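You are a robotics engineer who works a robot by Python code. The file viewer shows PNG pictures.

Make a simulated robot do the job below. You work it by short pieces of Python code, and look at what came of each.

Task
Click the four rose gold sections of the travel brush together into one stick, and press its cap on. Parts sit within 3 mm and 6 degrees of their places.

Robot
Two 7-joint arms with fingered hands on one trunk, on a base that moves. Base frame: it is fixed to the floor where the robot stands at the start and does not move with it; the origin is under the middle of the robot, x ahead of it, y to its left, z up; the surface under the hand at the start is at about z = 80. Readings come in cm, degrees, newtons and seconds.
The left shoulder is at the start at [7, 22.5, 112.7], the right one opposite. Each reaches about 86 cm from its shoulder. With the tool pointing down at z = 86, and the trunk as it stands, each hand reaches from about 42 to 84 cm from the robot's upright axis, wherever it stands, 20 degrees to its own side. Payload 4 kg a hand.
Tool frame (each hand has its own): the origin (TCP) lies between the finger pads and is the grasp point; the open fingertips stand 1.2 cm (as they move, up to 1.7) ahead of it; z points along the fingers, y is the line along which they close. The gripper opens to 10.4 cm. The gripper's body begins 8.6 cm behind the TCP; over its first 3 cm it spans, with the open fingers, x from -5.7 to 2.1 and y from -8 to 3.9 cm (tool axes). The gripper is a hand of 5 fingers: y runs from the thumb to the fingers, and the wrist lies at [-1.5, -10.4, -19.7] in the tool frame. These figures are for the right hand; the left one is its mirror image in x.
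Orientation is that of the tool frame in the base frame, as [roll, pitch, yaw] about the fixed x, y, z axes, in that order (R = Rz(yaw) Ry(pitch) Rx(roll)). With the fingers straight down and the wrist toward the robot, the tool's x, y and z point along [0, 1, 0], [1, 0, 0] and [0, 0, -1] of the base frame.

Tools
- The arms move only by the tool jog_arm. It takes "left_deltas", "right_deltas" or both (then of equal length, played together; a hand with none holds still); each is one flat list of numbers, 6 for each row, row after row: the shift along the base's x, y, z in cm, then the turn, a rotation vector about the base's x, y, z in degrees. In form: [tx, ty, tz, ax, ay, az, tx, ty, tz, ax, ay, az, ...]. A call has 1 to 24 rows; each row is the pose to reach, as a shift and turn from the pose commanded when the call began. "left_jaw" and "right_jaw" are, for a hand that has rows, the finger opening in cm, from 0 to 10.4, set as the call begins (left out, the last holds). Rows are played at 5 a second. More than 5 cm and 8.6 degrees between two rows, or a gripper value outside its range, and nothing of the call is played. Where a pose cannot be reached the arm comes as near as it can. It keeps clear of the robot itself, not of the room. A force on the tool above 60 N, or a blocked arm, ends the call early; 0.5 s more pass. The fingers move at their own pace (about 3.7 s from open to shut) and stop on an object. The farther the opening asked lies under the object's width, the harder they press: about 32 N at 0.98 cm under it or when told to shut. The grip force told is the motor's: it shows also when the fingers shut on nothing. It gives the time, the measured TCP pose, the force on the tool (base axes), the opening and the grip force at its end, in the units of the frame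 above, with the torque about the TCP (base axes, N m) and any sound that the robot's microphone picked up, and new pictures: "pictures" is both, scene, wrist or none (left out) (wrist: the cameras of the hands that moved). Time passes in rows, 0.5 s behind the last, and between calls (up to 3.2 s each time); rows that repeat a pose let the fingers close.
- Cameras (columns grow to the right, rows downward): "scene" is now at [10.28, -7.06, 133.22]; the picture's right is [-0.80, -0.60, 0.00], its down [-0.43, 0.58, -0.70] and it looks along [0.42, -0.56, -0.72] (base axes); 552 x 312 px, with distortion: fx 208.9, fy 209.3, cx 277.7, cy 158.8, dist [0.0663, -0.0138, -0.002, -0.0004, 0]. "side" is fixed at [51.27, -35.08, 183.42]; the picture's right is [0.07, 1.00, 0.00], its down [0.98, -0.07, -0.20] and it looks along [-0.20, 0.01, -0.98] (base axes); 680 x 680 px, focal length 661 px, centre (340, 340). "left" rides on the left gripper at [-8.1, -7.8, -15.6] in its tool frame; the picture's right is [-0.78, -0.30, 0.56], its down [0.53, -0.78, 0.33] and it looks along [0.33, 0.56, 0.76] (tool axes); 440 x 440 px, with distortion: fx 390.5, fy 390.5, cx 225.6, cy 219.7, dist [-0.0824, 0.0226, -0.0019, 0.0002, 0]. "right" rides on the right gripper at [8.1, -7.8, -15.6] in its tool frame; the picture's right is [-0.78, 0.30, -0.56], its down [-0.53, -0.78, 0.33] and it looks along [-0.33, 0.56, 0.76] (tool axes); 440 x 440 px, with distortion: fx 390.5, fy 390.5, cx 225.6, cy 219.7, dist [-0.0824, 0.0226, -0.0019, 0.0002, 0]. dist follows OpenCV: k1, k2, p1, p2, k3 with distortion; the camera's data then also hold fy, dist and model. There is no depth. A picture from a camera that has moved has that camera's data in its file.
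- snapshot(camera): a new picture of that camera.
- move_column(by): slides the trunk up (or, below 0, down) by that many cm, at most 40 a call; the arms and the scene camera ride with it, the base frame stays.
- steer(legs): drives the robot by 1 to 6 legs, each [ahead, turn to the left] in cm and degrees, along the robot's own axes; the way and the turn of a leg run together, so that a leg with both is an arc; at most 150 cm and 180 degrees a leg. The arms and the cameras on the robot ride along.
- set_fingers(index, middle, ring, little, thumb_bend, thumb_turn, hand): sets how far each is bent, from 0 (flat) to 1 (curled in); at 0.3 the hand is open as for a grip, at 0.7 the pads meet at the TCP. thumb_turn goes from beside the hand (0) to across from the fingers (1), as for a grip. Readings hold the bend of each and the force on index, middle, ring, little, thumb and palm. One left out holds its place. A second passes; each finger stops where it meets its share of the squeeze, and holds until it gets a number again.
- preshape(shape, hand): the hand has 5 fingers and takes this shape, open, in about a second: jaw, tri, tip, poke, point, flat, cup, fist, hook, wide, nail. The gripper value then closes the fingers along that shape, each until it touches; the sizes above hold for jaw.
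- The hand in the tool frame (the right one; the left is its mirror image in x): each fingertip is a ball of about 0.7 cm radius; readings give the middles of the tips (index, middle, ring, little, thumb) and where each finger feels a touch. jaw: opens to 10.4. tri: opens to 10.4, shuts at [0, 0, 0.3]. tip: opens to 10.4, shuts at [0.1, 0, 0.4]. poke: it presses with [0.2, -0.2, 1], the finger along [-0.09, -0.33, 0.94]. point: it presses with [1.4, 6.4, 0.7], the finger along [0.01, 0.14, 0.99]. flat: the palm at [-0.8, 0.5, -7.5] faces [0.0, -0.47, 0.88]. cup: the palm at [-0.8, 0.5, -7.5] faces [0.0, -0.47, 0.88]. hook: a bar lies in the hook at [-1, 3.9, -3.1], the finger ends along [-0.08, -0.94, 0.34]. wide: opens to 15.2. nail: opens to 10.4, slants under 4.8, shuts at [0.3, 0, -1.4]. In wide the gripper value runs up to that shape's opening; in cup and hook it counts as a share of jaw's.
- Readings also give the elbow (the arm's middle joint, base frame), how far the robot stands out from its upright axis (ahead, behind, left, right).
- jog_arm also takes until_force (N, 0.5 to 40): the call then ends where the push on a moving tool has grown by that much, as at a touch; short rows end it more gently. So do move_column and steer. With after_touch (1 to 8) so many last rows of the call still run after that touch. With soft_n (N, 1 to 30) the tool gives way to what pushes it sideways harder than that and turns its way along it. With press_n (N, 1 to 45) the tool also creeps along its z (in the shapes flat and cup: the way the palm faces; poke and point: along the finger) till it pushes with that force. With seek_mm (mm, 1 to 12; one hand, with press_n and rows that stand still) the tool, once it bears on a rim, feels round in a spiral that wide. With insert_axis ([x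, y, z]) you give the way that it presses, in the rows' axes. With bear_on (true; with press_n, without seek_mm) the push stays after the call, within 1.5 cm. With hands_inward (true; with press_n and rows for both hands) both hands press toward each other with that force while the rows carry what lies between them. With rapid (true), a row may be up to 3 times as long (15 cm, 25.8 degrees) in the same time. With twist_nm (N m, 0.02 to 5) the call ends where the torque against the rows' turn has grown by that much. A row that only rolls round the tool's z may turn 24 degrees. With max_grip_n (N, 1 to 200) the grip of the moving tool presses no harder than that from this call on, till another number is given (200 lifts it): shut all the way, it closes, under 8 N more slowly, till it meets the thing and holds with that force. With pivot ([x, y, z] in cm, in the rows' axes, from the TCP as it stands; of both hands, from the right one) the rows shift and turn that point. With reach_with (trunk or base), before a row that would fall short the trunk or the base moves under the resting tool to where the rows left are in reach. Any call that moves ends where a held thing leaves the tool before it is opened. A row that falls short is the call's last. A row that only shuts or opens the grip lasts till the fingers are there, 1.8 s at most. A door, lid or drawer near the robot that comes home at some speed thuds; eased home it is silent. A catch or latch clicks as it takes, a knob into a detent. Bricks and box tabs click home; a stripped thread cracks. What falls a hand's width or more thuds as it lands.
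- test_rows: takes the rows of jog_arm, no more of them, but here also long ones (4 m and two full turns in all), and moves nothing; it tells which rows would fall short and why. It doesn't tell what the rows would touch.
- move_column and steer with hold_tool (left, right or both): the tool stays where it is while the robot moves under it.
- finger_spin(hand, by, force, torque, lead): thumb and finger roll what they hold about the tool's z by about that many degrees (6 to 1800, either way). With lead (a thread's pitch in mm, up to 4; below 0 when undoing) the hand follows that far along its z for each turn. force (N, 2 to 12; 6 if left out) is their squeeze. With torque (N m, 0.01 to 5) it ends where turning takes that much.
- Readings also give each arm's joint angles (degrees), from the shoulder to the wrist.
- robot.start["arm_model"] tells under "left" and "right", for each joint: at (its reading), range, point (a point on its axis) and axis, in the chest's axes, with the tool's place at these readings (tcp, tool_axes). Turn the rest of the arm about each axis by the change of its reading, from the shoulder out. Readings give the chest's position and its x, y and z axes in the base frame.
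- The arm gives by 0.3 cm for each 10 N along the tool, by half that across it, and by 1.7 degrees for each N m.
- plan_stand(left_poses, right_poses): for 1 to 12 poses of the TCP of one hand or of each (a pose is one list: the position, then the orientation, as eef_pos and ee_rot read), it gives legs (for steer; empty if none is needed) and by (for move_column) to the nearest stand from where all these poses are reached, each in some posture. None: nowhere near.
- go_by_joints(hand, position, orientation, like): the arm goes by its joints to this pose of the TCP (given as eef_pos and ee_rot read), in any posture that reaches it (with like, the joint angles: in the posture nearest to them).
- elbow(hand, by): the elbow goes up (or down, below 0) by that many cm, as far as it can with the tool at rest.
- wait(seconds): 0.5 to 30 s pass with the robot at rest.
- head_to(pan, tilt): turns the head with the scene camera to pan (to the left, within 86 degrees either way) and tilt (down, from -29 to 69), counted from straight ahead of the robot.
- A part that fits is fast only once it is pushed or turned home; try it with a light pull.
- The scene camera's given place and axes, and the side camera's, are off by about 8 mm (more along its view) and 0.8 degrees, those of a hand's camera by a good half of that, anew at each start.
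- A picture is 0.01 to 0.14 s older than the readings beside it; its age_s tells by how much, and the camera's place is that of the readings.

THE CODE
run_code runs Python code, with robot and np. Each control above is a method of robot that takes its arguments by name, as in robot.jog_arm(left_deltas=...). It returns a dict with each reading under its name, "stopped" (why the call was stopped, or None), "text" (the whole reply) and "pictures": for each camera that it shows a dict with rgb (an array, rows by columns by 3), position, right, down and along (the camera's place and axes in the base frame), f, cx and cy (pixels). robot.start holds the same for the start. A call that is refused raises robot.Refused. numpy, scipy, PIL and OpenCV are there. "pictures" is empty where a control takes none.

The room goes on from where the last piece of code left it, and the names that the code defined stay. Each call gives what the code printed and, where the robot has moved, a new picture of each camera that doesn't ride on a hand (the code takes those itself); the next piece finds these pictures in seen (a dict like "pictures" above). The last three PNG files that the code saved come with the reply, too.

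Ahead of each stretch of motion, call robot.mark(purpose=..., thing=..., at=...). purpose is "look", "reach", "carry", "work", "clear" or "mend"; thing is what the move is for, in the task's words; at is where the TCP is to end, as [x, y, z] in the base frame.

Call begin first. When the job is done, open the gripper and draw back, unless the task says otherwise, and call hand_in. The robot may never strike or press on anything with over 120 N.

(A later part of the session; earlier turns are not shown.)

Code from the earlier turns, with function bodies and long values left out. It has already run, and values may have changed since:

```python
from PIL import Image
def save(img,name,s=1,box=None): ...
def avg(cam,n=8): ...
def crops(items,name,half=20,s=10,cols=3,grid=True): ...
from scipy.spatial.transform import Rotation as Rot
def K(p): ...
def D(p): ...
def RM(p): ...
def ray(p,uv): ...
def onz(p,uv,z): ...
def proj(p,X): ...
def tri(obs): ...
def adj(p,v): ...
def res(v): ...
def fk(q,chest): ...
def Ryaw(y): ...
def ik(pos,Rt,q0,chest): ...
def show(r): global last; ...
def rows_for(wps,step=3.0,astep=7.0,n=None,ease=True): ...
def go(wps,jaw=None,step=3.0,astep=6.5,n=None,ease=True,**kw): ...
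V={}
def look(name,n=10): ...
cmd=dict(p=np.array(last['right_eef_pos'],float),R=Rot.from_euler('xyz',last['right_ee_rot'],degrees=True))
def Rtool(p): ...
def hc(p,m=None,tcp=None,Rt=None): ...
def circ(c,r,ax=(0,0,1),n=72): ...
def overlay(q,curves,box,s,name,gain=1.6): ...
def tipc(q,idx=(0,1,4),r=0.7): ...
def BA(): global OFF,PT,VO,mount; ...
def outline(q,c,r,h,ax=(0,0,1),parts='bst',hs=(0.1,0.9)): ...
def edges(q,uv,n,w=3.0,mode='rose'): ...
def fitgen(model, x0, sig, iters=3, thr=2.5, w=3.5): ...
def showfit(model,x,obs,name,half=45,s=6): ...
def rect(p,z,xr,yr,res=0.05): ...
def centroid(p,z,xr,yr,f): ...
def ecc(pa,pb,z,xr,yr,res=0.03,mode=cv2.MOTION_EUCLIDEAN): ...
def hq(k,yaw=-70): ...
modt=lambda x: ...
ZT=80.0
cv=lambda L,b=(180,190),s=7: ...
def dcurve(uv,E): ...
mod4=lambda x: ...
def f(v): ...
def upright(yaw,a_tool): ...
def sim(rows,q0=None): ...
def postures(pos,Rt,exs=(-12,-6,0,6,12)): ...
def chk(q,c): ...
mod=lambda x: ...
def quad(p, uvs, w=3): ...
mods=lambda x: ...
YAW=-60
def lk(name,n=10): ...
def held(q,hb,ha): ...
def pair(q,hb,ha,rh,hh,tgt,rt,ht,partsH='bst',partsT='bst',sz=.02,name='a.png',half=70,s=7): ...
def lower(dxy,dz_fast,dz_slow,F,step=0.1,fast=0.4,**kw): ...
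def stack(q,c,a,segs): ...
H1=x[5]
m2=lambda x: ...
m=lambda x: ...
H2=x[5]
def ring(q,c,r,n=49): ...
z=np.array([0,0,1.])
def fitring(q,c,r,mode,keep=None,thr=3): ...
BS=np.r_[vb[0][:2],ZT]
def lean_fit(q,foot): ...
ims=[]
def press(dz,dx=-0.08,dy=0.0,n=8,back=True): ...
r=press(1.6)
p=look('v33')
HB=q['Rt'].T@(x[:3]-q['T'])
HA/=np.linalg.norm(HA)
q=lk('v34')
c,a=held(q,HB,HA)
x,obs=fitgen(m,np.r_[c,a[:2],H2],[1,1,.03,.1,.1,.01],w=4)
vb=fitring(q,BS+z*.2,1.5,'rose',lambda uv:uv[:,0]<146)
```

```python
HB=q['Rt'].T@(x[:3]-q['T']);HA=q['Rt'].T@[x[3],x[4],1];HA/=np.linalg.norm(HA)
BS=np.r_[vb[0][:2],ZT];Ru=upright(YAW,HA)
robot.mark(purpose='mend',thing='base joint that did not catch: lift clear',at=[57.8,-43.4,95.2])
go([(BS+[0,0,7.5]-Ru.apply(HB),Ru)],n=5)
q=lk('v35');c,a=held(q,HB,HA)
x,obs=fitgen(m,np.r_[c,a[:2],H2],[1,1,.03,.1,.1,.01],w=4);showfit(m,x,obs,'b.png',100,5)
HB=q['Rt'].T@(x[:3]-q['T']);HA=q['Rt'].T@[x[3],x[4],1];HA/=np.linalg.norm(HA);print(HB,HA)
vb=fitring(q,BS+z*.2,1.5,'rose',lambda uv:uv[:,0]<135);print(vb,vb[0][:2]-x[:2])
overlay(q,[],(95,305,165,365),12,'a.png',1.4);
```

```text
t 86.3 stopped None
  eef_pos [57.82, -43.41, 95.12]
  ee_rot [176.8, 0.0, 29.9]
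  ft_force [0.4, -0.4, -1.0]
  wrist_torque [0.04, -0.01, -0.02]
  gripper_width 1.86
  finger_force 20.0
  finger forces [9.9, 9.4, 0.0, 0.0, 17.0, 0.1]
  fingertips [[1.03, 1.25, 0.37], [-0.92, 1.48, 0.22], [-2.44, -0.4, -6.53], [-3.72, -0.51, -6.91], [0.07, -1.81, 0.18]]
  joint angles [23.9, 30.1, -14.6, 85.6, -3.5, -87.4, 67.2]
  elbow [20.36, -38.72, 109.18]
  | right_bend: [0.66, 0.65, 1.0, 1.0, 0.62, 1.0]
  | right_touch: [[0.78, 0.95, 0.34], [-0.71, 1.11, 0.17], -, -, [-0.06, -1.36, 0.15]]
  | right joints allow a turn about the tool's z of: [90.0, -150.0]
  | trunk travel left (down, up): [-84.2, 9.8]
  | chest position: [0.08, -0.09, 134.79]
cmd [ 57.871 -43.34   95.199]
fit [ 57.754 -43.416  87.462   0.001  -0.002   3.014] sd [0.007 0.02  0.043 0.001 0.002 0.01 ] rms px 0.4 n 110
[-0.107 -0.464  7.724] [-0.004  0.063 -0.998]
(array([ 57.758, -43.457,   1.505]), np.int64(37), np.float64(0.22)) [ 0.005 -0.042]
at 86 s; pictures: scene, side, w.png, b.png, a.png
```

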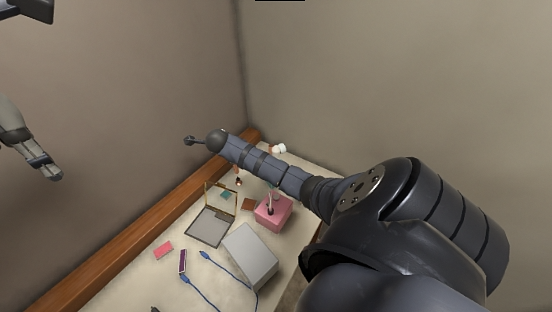

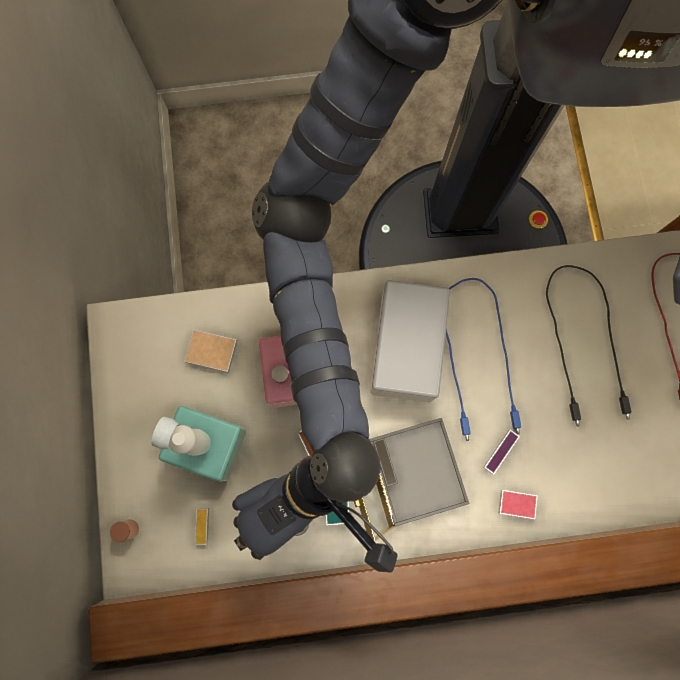

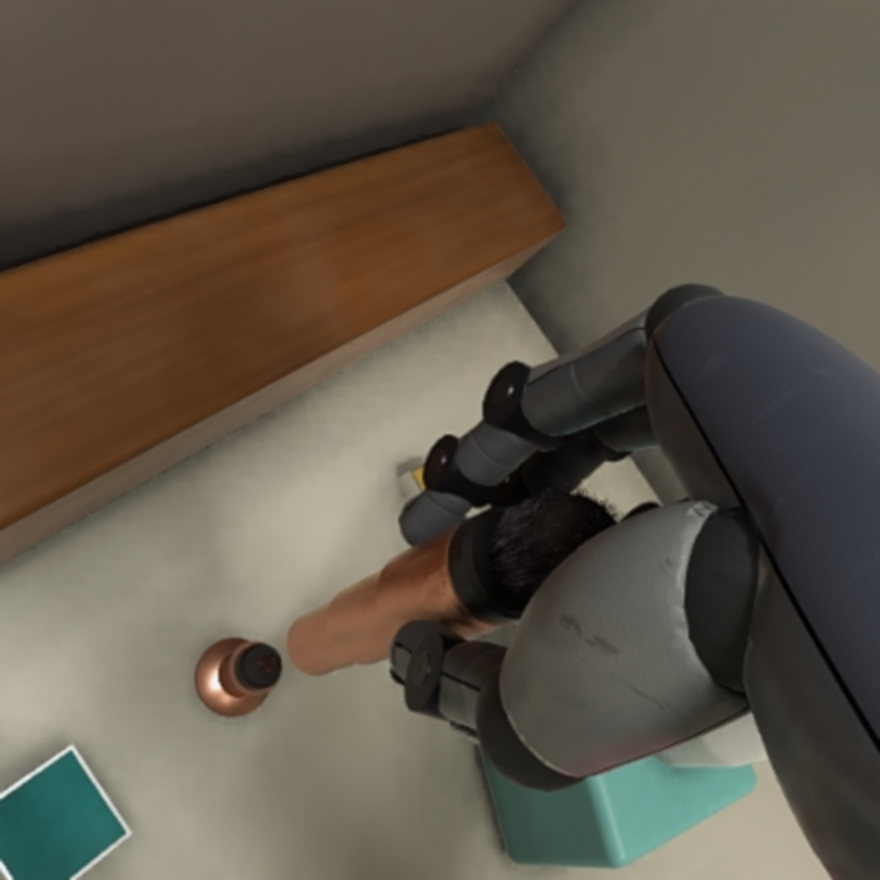

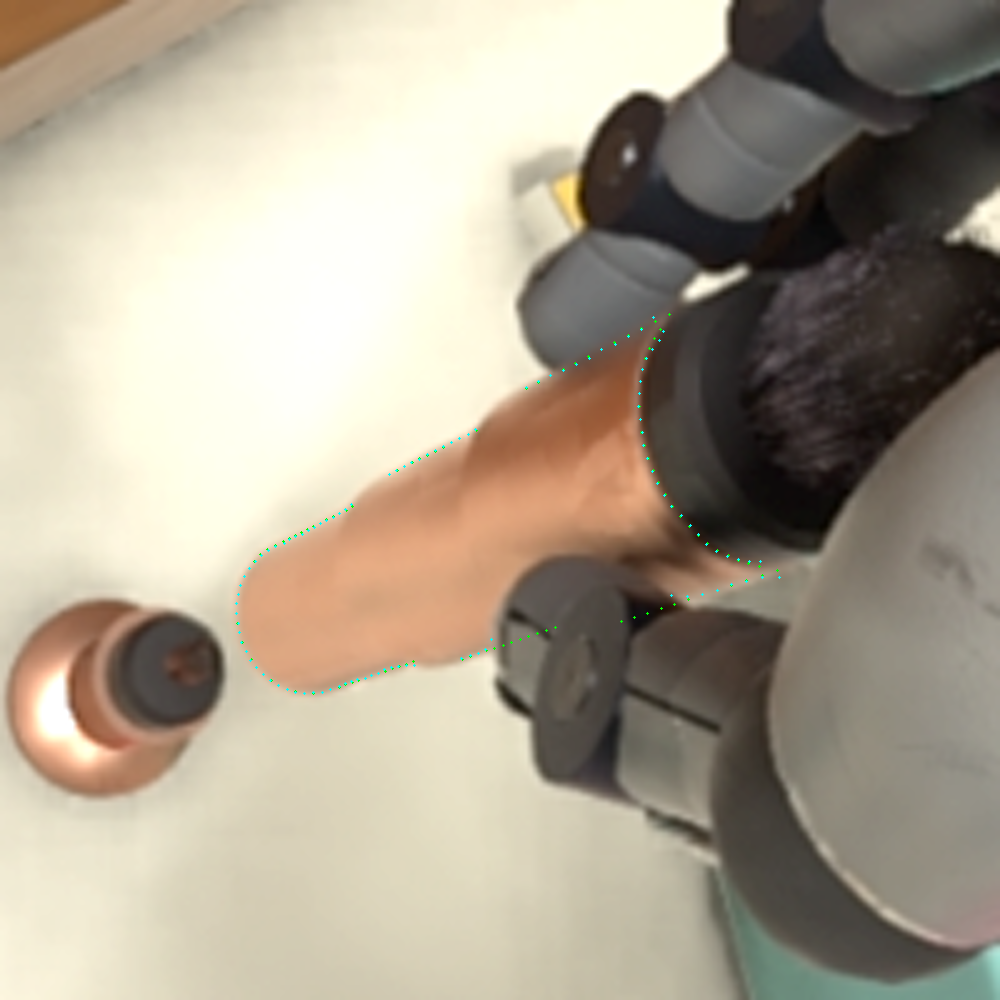

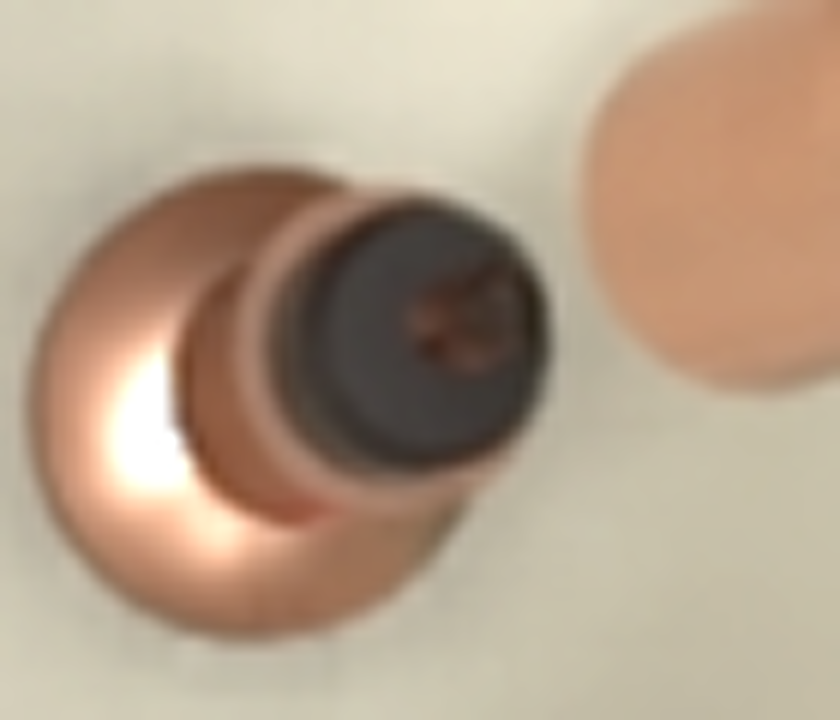

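```python
robot.mark(purpose='work',thing='click the eye brush section onto the footed base section',at=[57.87,-43.37,90.0])
r=lower((0.005,-0.03),4.0,1.0,3.0,step=0.14,fast=0.5)
if r['right_eef_pos'][2]<90.45:
    r=press(1.7)
p=look('v36');q=hc(p)
vb=fitring(q,BS+z*.2,1.5,'rose',lambda uv:uv[:,0]<148);print(vb)
x=lean_fit(q,vb[0][:2])
```

```text
t 89.7 stopped None
  eef_pos [57.8, -43.37, 90.27]
  ee_rot [176.4, -0.1, 30.0]
  ft_force [0.3, 0.3, 1.1]
  wrist_torque [0.02, 0.05, 0.02]
  gripper_width 1.83
  finger_force 19.9
  finger forces [10.4, 11.9, 0.0, 0.0, 17.3, 0.1]
  fingertips [[0.78, 1.37, 0.33], [-0.92, 1.48, 0.22], [-2.44, -0.4, -6.53], [-3.72, -0.51, -6.91], [0.07, -1.81, 0.18]]
  joint angles [22.4, 28.7, -16.7, 79.0, -5.6, -80.1, 70.9]
  elbow [20.01, -37.78, 108.24]
  | right_bend: [0.65, 0.65, 1.0, 1.0, 0.62, 1.0]
  | right_touch: [[0.56, 1.01, 0.28], [-0.69, 1.13, 0.32], -, -, [0.02, -1.35, 0.2]]
  | right joints allow a turn about the tool's z of: [80.0, -140.0]
  | trunk travel left (down, up): [-84.2, 9.8]
  | chest position: [0.06, -0.07, 134.81]
t 91.9 stopped None
  eef_pos [57.82, -43.43, 89.72]
  ee_rot [175.7, -0.5, 29.9]
  ft_force [-0.1, 0.0, 21.0]
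  wrist_torque [-0.01, 0.0, -0.01]
  gripper_width 1.83
  finger_force 19.8
  finger forces [11.4, 14.1, 0.0, 0.0, 20.4, 0.1]
  fingertips [[0.96, 1.27, 0.37], [-0.82, 1.47, 0.14], [-2.44, -0.4, -6.53], [-3.72, -0.51, -6.91], [-0.16, -1.75, 0.29]]
  joint angles [22.2, 28.3, -16.7, 77.9, -6.5, -78.4, 71.6]
  elbow [19.86, -37.84, 108.4]
  | right_mean force: [-0.46, -0.48, 20.72]
  | right_bend: [0.65, 0.65, 1.0, 1.0, 0.62, 1.0]
  | right_touch: [[0.73, 1.04, 0.4], [-0.64, 1.14, 0.3], -, -, [-0.04, -1.28, 0.21]]
  | right joints allow a turn about the tool's z of: [70.0, -140.0]
  | trunk travel left (down, up): [-84.2, 9.8]
  | chest position: [-0.32, 0.18, 134.78]
t 92.8 stopped None
  eef_pos [57.94, -43.48, 90.0]
  ee_rot [176.4, 0.0, 29.9]
  ft_force [0.2, 0.0, 1.0]
  wrist_torque [-0.05, -0.07, -0.02]
  gripper_width 1.78
  finger_force 19.9
  finger forces [10.4, 10.9, 0.0, 0.0, 16.7, 0.1]
  fingertips [[0.96, 1.27, 0.37], [-0.86, 1.54, 0.19], [-2.44, -0.4, -6.53], [-3.72, -0.51, -6.91], [-0.16, -1.75, 0.29]]
  joint angles [22.3, 28.5, -16.4, 78.9, -5.9, -79.9, 70.8]
  elbow [19.9, -37.7, 108.52]
  | right_bend: [0.65, 0.65, 1.0, 1.0, 0.62, 1.0]
  | right_touch: [[0.77, 1.03, 0.44], [-0.66, 1.14, 0.25], -, -, [0.05, -1.26, 0.19]]
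  | right joints allow a turn about the tool's z of: [80.0, -140.0]
  | trunk travel left (down, up): [-84.2, 9.8]
  | chest position: [0.04, 0.04, 134.67]
cmd [ 57.876 -43.37   90.062]
(array([ 57.764, -43.468,   1.495]), np.int64(27), np.float64(0.22))
fit [ 57.781 -43.48   82.389   0.008  -0.01 ] sd [0.007 0.022 0.048 0.001 0.004] rms px 0.33 n 88
at 93 s; pictures: scene, side, w.png, a.png
```

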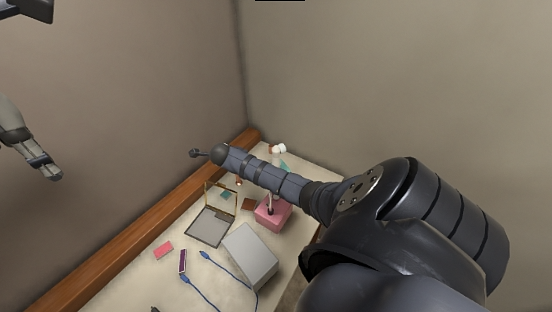

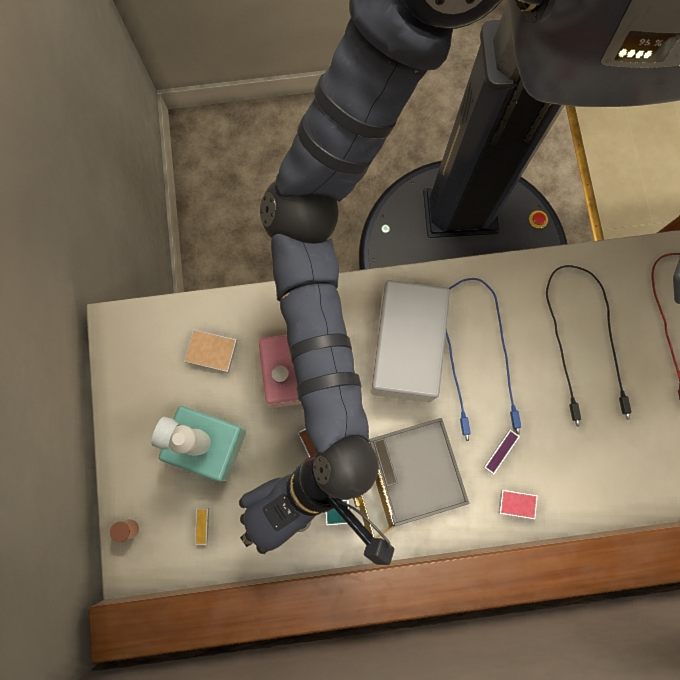

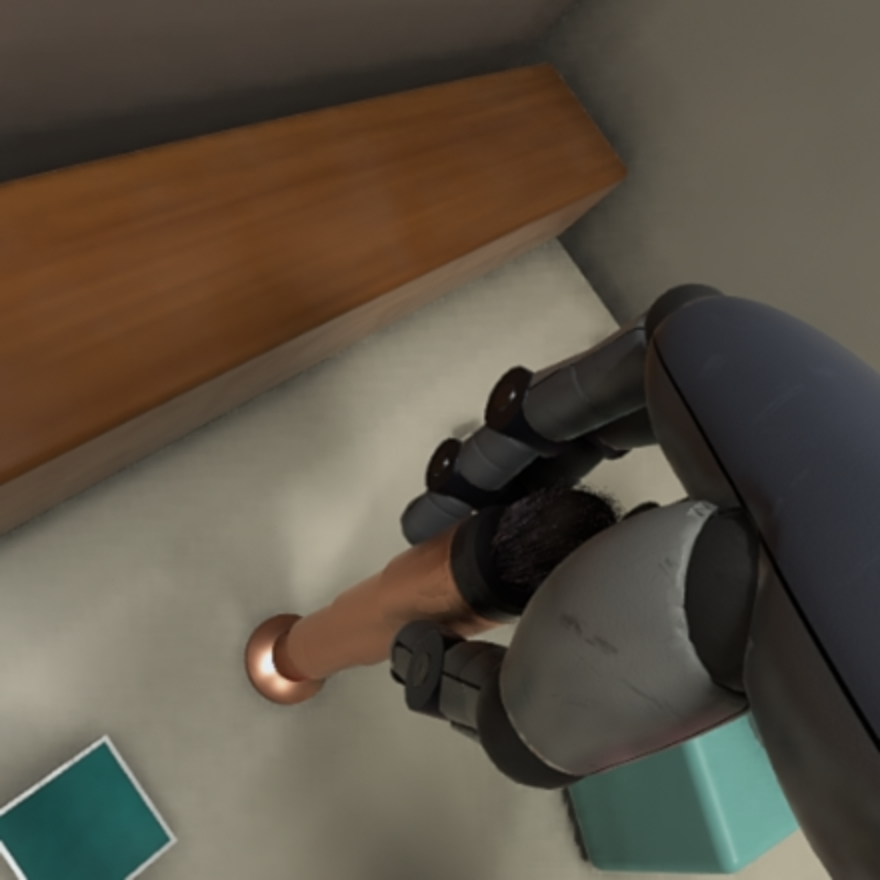

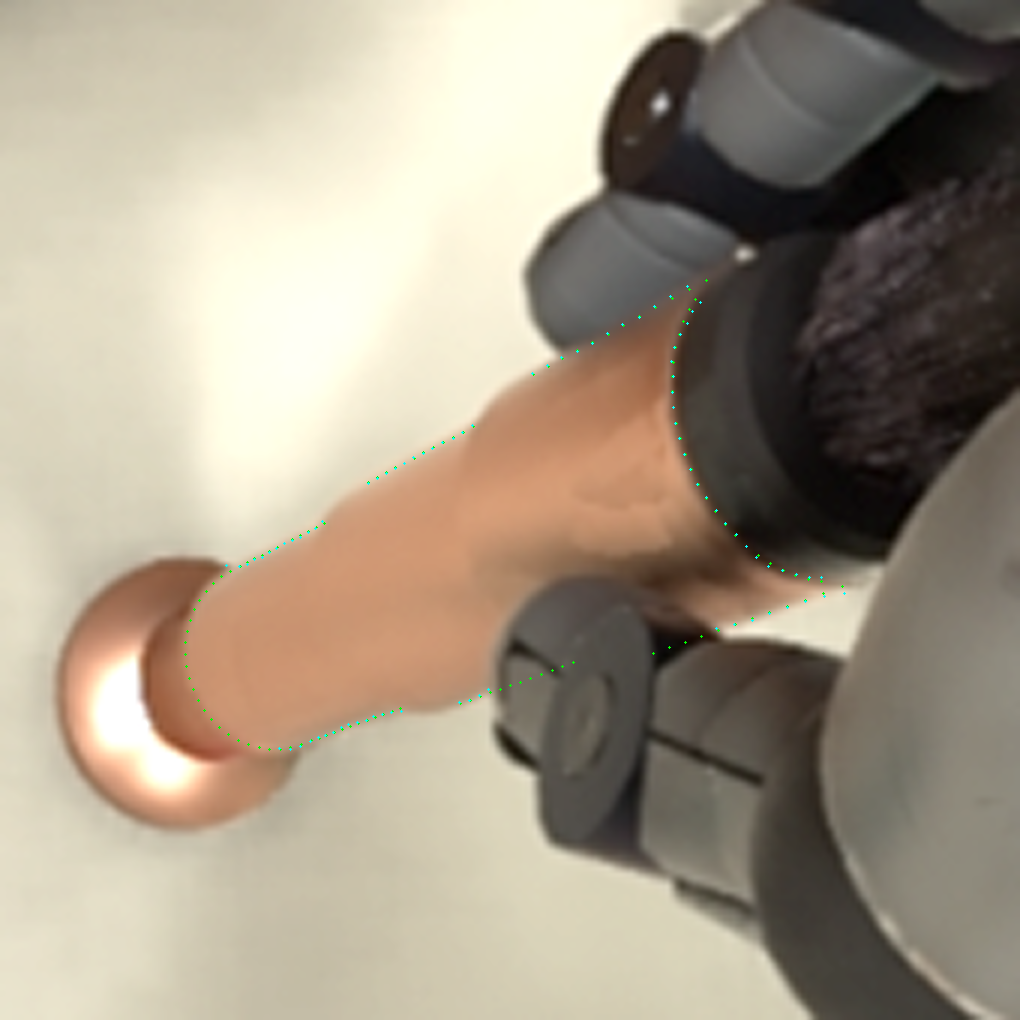

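```python
r=robot.jog_arm(right_deltas=[0.]*6*2,max_grip_n=24);show(r)
t=np.array(r['right_fingertips'])
if t[0,0]-t[1,0]<2.3 and r['right_finger_force']>22:
    r=press(2.4,dx=-0.2,dy=0.04,n=10)
p=look('v37');q=hc(p)
vb=fitring(q,BS+z*.2,1.5,'rose',lambda uv:uv[:,0]<148);print(vb)
x=lean_fit(q,vb[0][:2])
```

```text
t 93.4 stopped None
  eef_pos [57.91, -43.49, 90.0]
  ee_rot [176.4, 0.1, 29.9]
  ft_force [0.2, -0.1, 1.0]
  wrist_torque [-0.01, -0.03, 0.01]
  gripper_width 1.75
  finger_force 23.9
  finger forces [10.6, 12.2, 0.0, 0.1, 19.9, 0.1]
  fingertips [[1.1, 1.26, 0.41], [-0.86, 1.54, 0.19], [-2.44, -0.4, -6.53], [-3.72, -0.51, -6.91], [-0.16, -1.75, 0.29]]
  joint angles [22.3, 28.5, -16.4, 78.8, -5.9, -79.9, 70.8]
  elbow [19.9, -37.7, 108.52]
  | right_mean force: [-0.43, -0.18, 0.78]
  | right_bend: [0.66, 0.65, 1.0, 1.0, 0.62, 1.0]
  | right_touch: [[0.7, 0.88, 0.24], [-0.69, 1.13, 0.33], -, -, [0.03, -1.22, 0.23]]
  | right joints allow a turn about the tool's z of: [80.0, -140.0]
  | trunk travel left (down, up): [-84.2, 9.8]
  | chest position: [0.02, 0.05, 134.7]
t 96.0 stopped None
  eef_pos [57.74, -43.3, 88.34]
  ee_rot [176.0, -0.3, 29.9]
  ft_force [-0.4, -0.5, 9.7]
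  wrist_torque [-0.01, -0.02, -0.06]
  gripper_width 1.61
  finger_force 23.7
  finger forces [15.7, 17.1, 0.0, 0.0, 21.9, 0.0]
  fingertips [[0.99, 1.27, 0.26], [-0.93, 1.35, 0.29], [-2.44, -0.4, -6.53], [-3.72, -0.51, -6.91], [-0.09, -1.48, 0.14]]
  joint angles [21.7, 27.5, -16.8, 76.2, -7.3, -76.9, 72.1]
  elbow [19.95, -37.07, 107.96]
  | right_mean force: [0.0, -0.34, 10.82]
  | right_bend: [0.67, 0.66, 1.0, 1.0, 0.62, 1.0]
  | right_touch: [[0.59, 0.9, 0.28], [-0.65, 1.11, 0.5], -, -, [-0.09, -1.04, 0.07]]
  | right joints allow a turn about the tool's z of: [70.0, -130.0]
  | trunk travel left (down, up): [-84.2, 9.8]
  | chest position: [-0.2, 0.1, 134.71]
  | heard: snap
t 96.9 stopped None
  eef_pos [57.84, -43.35, 88.45]
  ee_rot [176.3, 0.0, 29.9]
  ft_force [-0.1, -0.5, 2.0]
  wrist_torque [0.03, -0.03, 0.01]
  gripper_width 1.54
  finger_force 24.0
  finger forces [14.7, 15.2, 0.0, 0.0, 21.6, 0.0]
  fingertips [[0.96, 1.26, 0.24], [-0.72, 1.4, 0.24], [-2.44, -0.4, -6.53], [-3.72, -0.51, -6.91], [-0.09, -1.48, 0.14]]
  joint angles [21.9, 27.5, -16.7, 76.4, -7.0, -77.4, 71.7]
  elbow [19.9, -37.43, 108.21]
  | right_bend: [0.67, 0.65, 1.0, 1.0, 0.62, 1.0]
  | right_touch: [[0.71, 0.96, 0.37], [-0.58, 1.07, 0.19], -, -, [-0.07, -1.07, 0.13]]
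  | right joints allow a turn about the tool's z of: [70.0, -140.0]
  | trunk travel left (down, up): [-84.2, 9.8]
  | chest position: [0.04, 0.01, 134.72]
cmd [ 57.876 -43.37   88.42 ]
(array([ 57.692, -43.407,   1.486]), np.int64(19), np.float64(0.11))
fit [ 57.723 -43.423  82.438   0.008  -0.011] sd [0.008 0.026 0.063 0.002 0.006] rms px 0.37 n 81
at 97 s; pictures: scene, side, w.png, a.png
```

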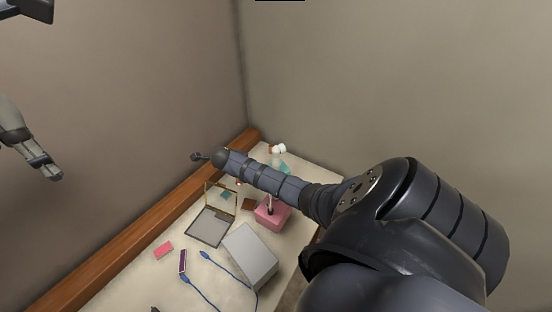

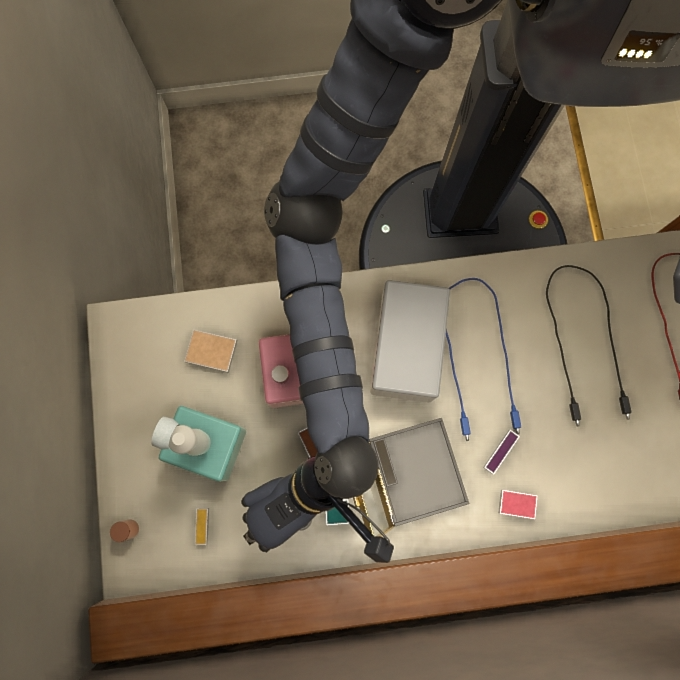

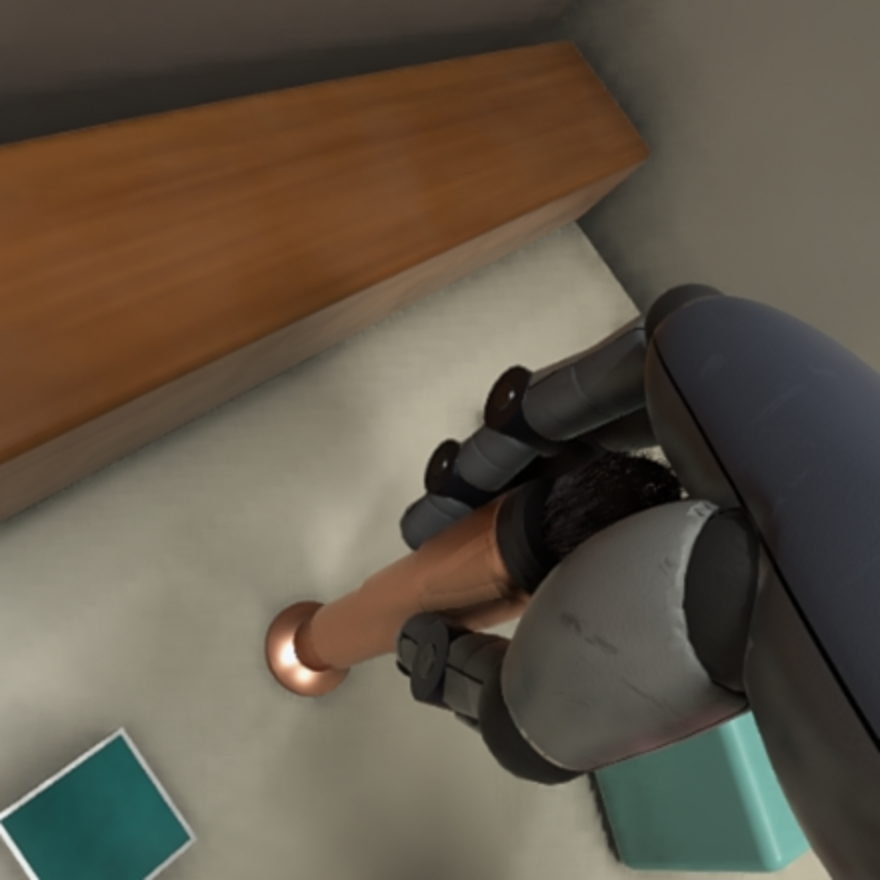

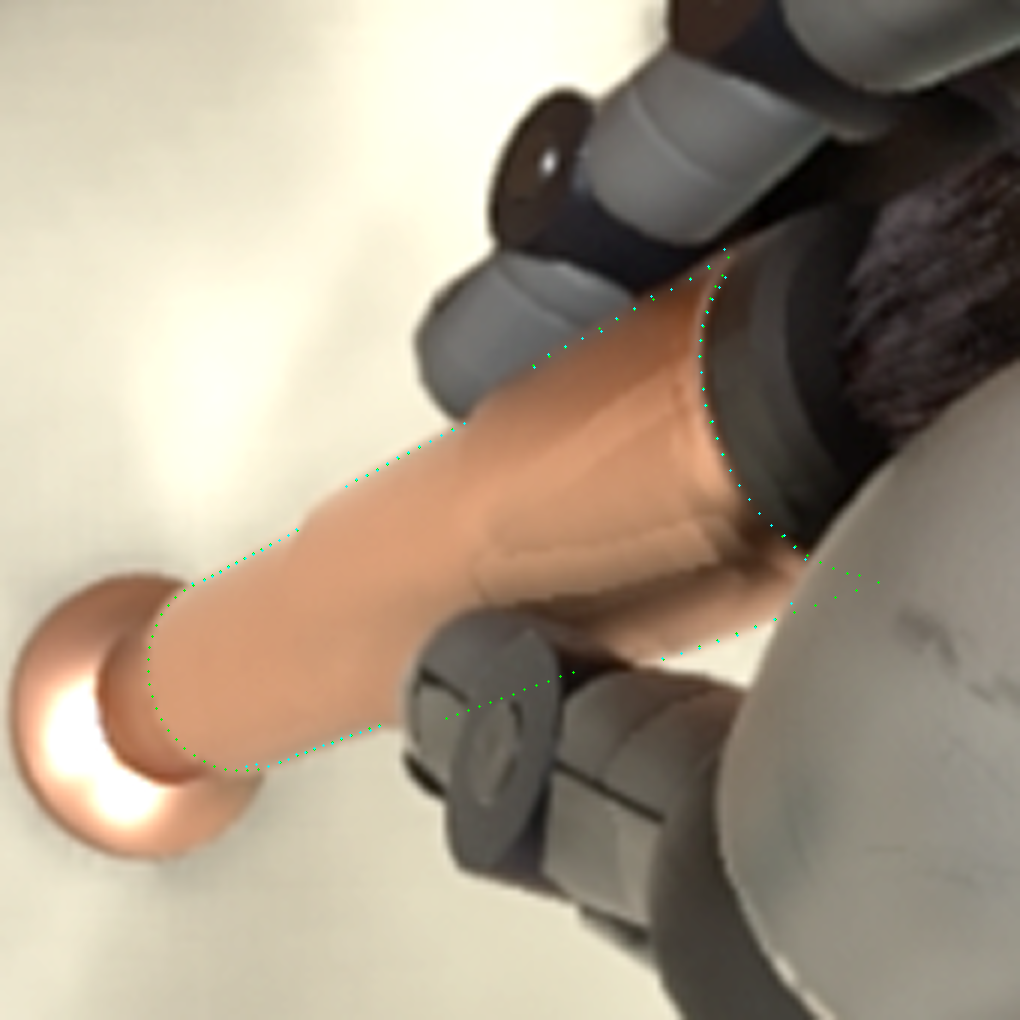

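```python
cmd['R']=Rot.from_matrix(q['Rt']);cmd['p']=np.array([57.86,-43.39,88.43])
BS=np.array([57.74,-43.45,ZT])
robot.mark(purpose='mend',thing='grip that slid down the stick: take the top section again',at=[57.74,-43.45,90.9])
r=robot.jog_arm(right_deltas=[0,0,0.1,0,0,0],right_jaw=4.2,max_grip_n=14);cmd['p'][2]+=0.1;show(r)
go([(BS+[0,0,10.9],YAW)],n=4)
q=lk('v38')
vb=fitring(q,BS+z*.2,1.5,'rose',lambda uv:uv[:,0]<148);print(vb)
x=lean_fit(q,vb[0][:2]);print('axis at grip',x[:2]+8.2*x[3:5]-q['T'][:2])
```

```text
t 97.6 stopped None
  eef_pos [57.81, -43.36, 88.47]
  ee_rot [176.4, 0.2, 29.8]
  ft_force [-0.3, -0.9, -0.3]
  wrist_torque [0.03, 0.04, 0.0]
  gripper_width 2.05
  finger_force 0.1
  finger forces [0.3, 0.4, 0.0, 0.0, 0.3, 0.0]
  fingertips [[1.08, 1.44, 0.42], [-0.78, 1.59, 0.33], [-2.44, -0.4, -6.53], [-3.72, -0.51, -6.91], [-0.08, -1.8, 0.25]]
  joint angles [22.0, 27.5, -16.6, 76.4, -6.9, -77.6, 71.6]
  elbow [19.85, -37.21, 108.24]
  | right_bend: [0.64, 0.63, 1.0, 1.0, 0.62, 1.0]
  | right_touch: [-, [-0.59, 1.12, 0.23], -, -, [-0.07, -1.1, 0.23]]
  | right joints allow a turn about the tool's z of: [70.0, -140.0]
  | trunk travel left (down, up): [-84.2, 9.8]
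  | chest position: [0.05, 0.0, 134.72]
t 99.1 stopped None
  eef_pos [57.62, -43.25, 90.8]
  ee_rot [-179.9, 0.1, 30.0]
  ft_force [0.1, -0.2, -0.8]
  wrist_torque [0.0, 0.0, 0.02]
  gripper_width 4.27
  finger_force 0.1
  finger forces [0.1, 0.0, 0.0, 0.0, 0.0, 0.1]
  fingertips [[0.91, 2.81, 0.42], [-0.82, 2.71, 0.36], [-2.52, -0.68, -5.65], [-3.6, -0.79, -6.15], [-0.01, -2.89, 0.28]]
  joint angles [23.5, 29.4, -15.3, 79.1, -1.2, -82.2, 68.1]
  elbow [20.41, -37.99, 109.04]
  | right_bend: [0.54, 0.54, 0.95, 0.96, 0.54, 1.0]
  | right joints allow a turn about the tool's z of: [80.0, -130.0]
  | trunk travel left (down, up): [-84.2, 9.8]
  | chest position: [0.09, -0.02, 134.67]
cmd [ 57.74 -43.45  90.9 ]
(array([ 57.777, -43.571,   1.5  ]), np.int64(28), np.float64(0.15))
fit [ 57.77  -43.585  82.594  -0.004   0.007] sd [0.009 0.023 0.08  0.002 0.006] rms px 0.48 n 102
axis at grip [-0.006 -0.078]
at 99 s; pictures: scene, side, w.png, a.png
```

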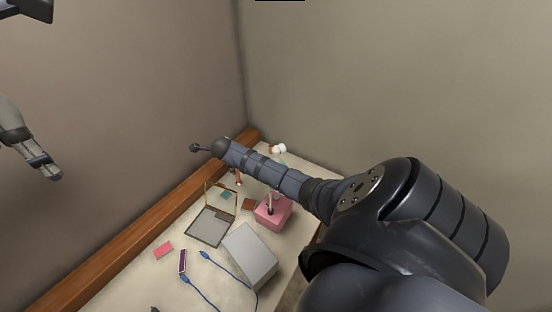

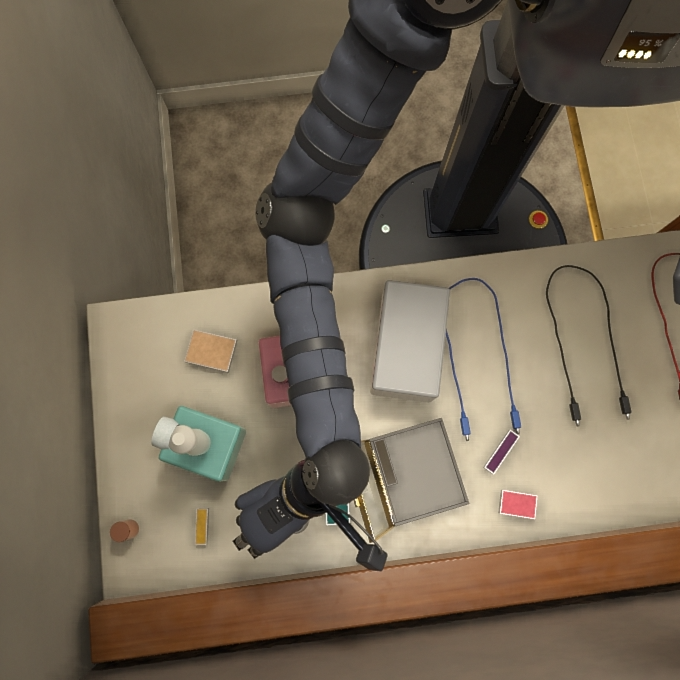

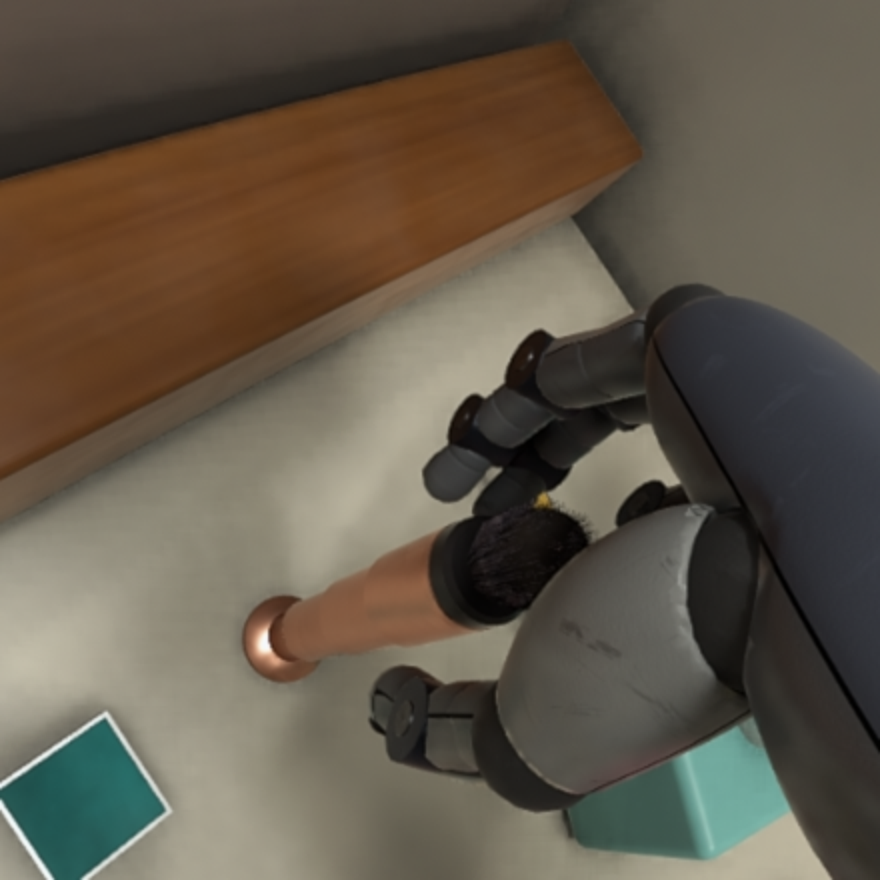

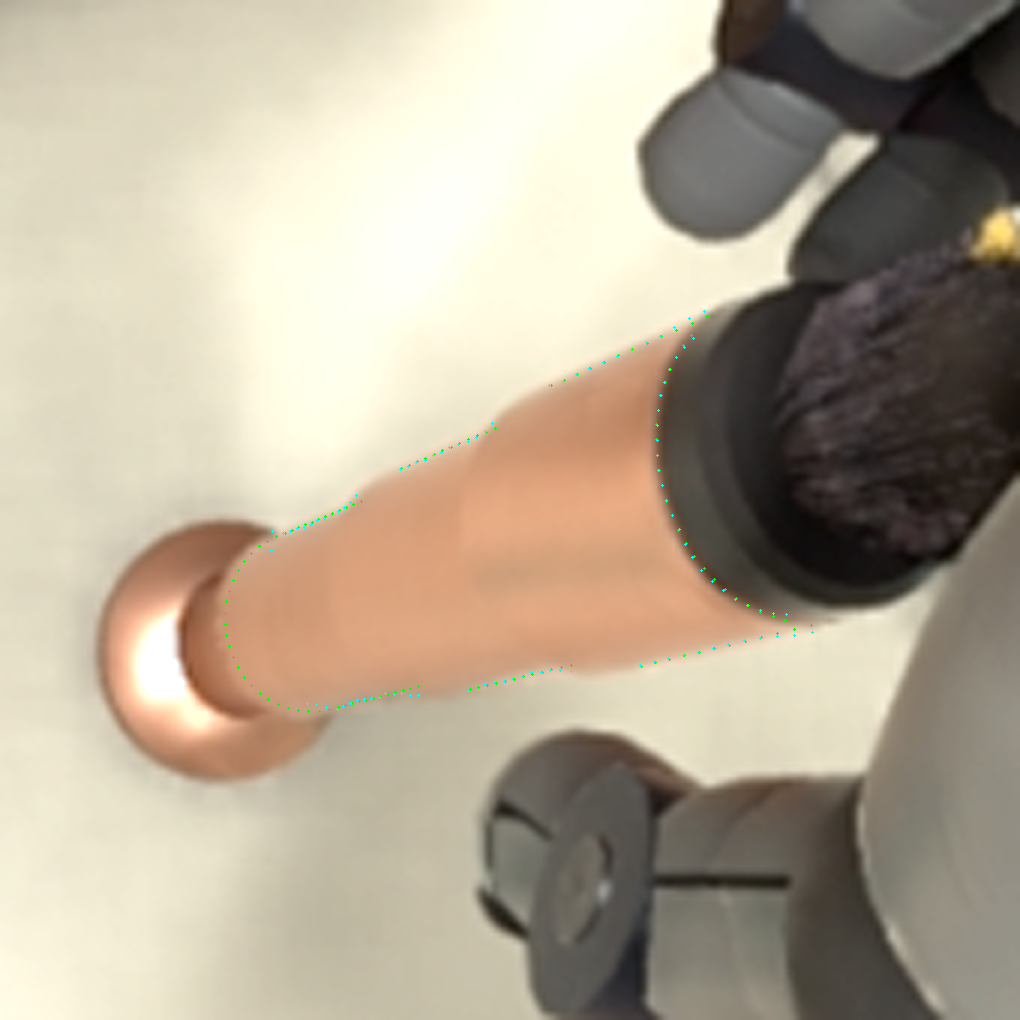

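```python
robot.mark(purpose='work',thing='light pull on the four joined sections',at=[57.74,-43.52,91.9])
r=robot.jog_arm(right_deltas=[0,-0.07,0,0,0,0]*5,right_jaw=1.2,max_grip_n=14);cmd['p'][1]-=0.07;show(r)
q=lk('v39');vb0=fitring(q,BS+z*.2,1.5,'rose',lambda uv:uv[:,0]<148);print(vb0)
if r['right_finger_force']>10:
    go([(cmd['p']+[0,0,1.0],cmd['R'])],n=4)
    q=lk('v40')
    print('if on table',fitring(q,BS+z*.2,1.5,'rose',lambda uv:uv[:,0]<148),'if lifted',fitring(q,BS+z*1.2,1.5,'rose',lambda uv:uv[:,0]<148))
    Image.fromarray(np.vstack([overlay(V[k],[],(112,255,252,350),6,None,1.4) for k in ['v39','v40']])).save('a.png')
```

```text
t 101.0 stopped None
  eef_pos [57.71, -43.52, 90.78]
  ee_rot [-179.9, 0.1, 30.0]
  ft_force [-0.1, 0.0, -0.1]
  wrist_torque [-0.02, -0.03, -0.01]
  gripper_width 1.95
  finger_force 13.9
  finger forces [5.9, 6.0, 0.0, 0.0, 11.6, 0.0]
  fingertips [[0.83, 1.59, 0.41], [-0.94, 1.71, 0.36], [-2.49, -0.6, -6.49], [-3.7, -0.6, -7.01], [0.03, -1.61, 0.36]]
  joint angles [23.6, 29.4, -15.3, 78.9, -1.2, -82.0, 68.1]
  elbow [20.23, -38.03, 109.0]
  | right_mean force: [0.0, 0.3, -0.04]
  | right_bend: [0.63, 0.63, 1.0, 1.0, 0.63, 1.0]
  | right_touch: [[0.66, 1.21, 0.39], [-0.7, 1.28, 0.34], -, -, [0.03, -1.11, 0.31]]
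  | right joints allow a turn about the tool's z of: [80.0, -130.0]
  | trunk travel left (down, up): [-84.2, 9.8]
  | chest position: [0.07, -0.01, 134.67]
(array([ 57.735, -43.436,   1.506]), np.int64(30), np.float64(0.13))
t 102.1 stopped None
  eef_pos [57.79, -43.46, 91.86]
  ee_rot [-179.9, 0.1, 30.0]
  ft_force [-0.4, -0.5, -0.1]
  wrist_torque [0.02, -0.03, 0.0]
  gripper_width 1.94
  finger_force 14.3
  finger forces [6.0, 6.1, 0.1, 0.1, 11.4, 0.0]
  fingertips [[0.83, 1.59, 0.41], [-0.94, 1.71, 0.36], [-2.46, -0.52, -6.59], [-3.68, -0.59, -7.1], [0.03, -1.61, 0.36]]
  joint angles [23.8, 29.7, -14.9, 80.3, -0.8, -83.5, 67.5]
  elbow [20.29, -38.37, 108.97]
  | right_bend: [0.63, 0.63, 1.0, 1.0, 0.63, 1.0]
  | right_touch: [[0.61, 1.18, 0.39], [-0.71, 1.25, 0.32], -, -, [0.0, -1.12, 0.34]]
  | right joints allow a turn about the tool's z of: [80.0, -140.0]
  | trunk travel left (down, up): [-84.2, 9.8]
  | chest position: [0.08, -0.02, 134.67]
cmd [ 57.74 -43.52  91.9 ]
if on table (array([ 57.543, -43.855,   1.562]), np.int64(30), np.float64(0.27)) if lifted (array([ 57.662, -43.454,   1.505]), np.int64(30), np.float64(0.27))
at 102 s; pictures: scene, side, w.png, a.png
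```

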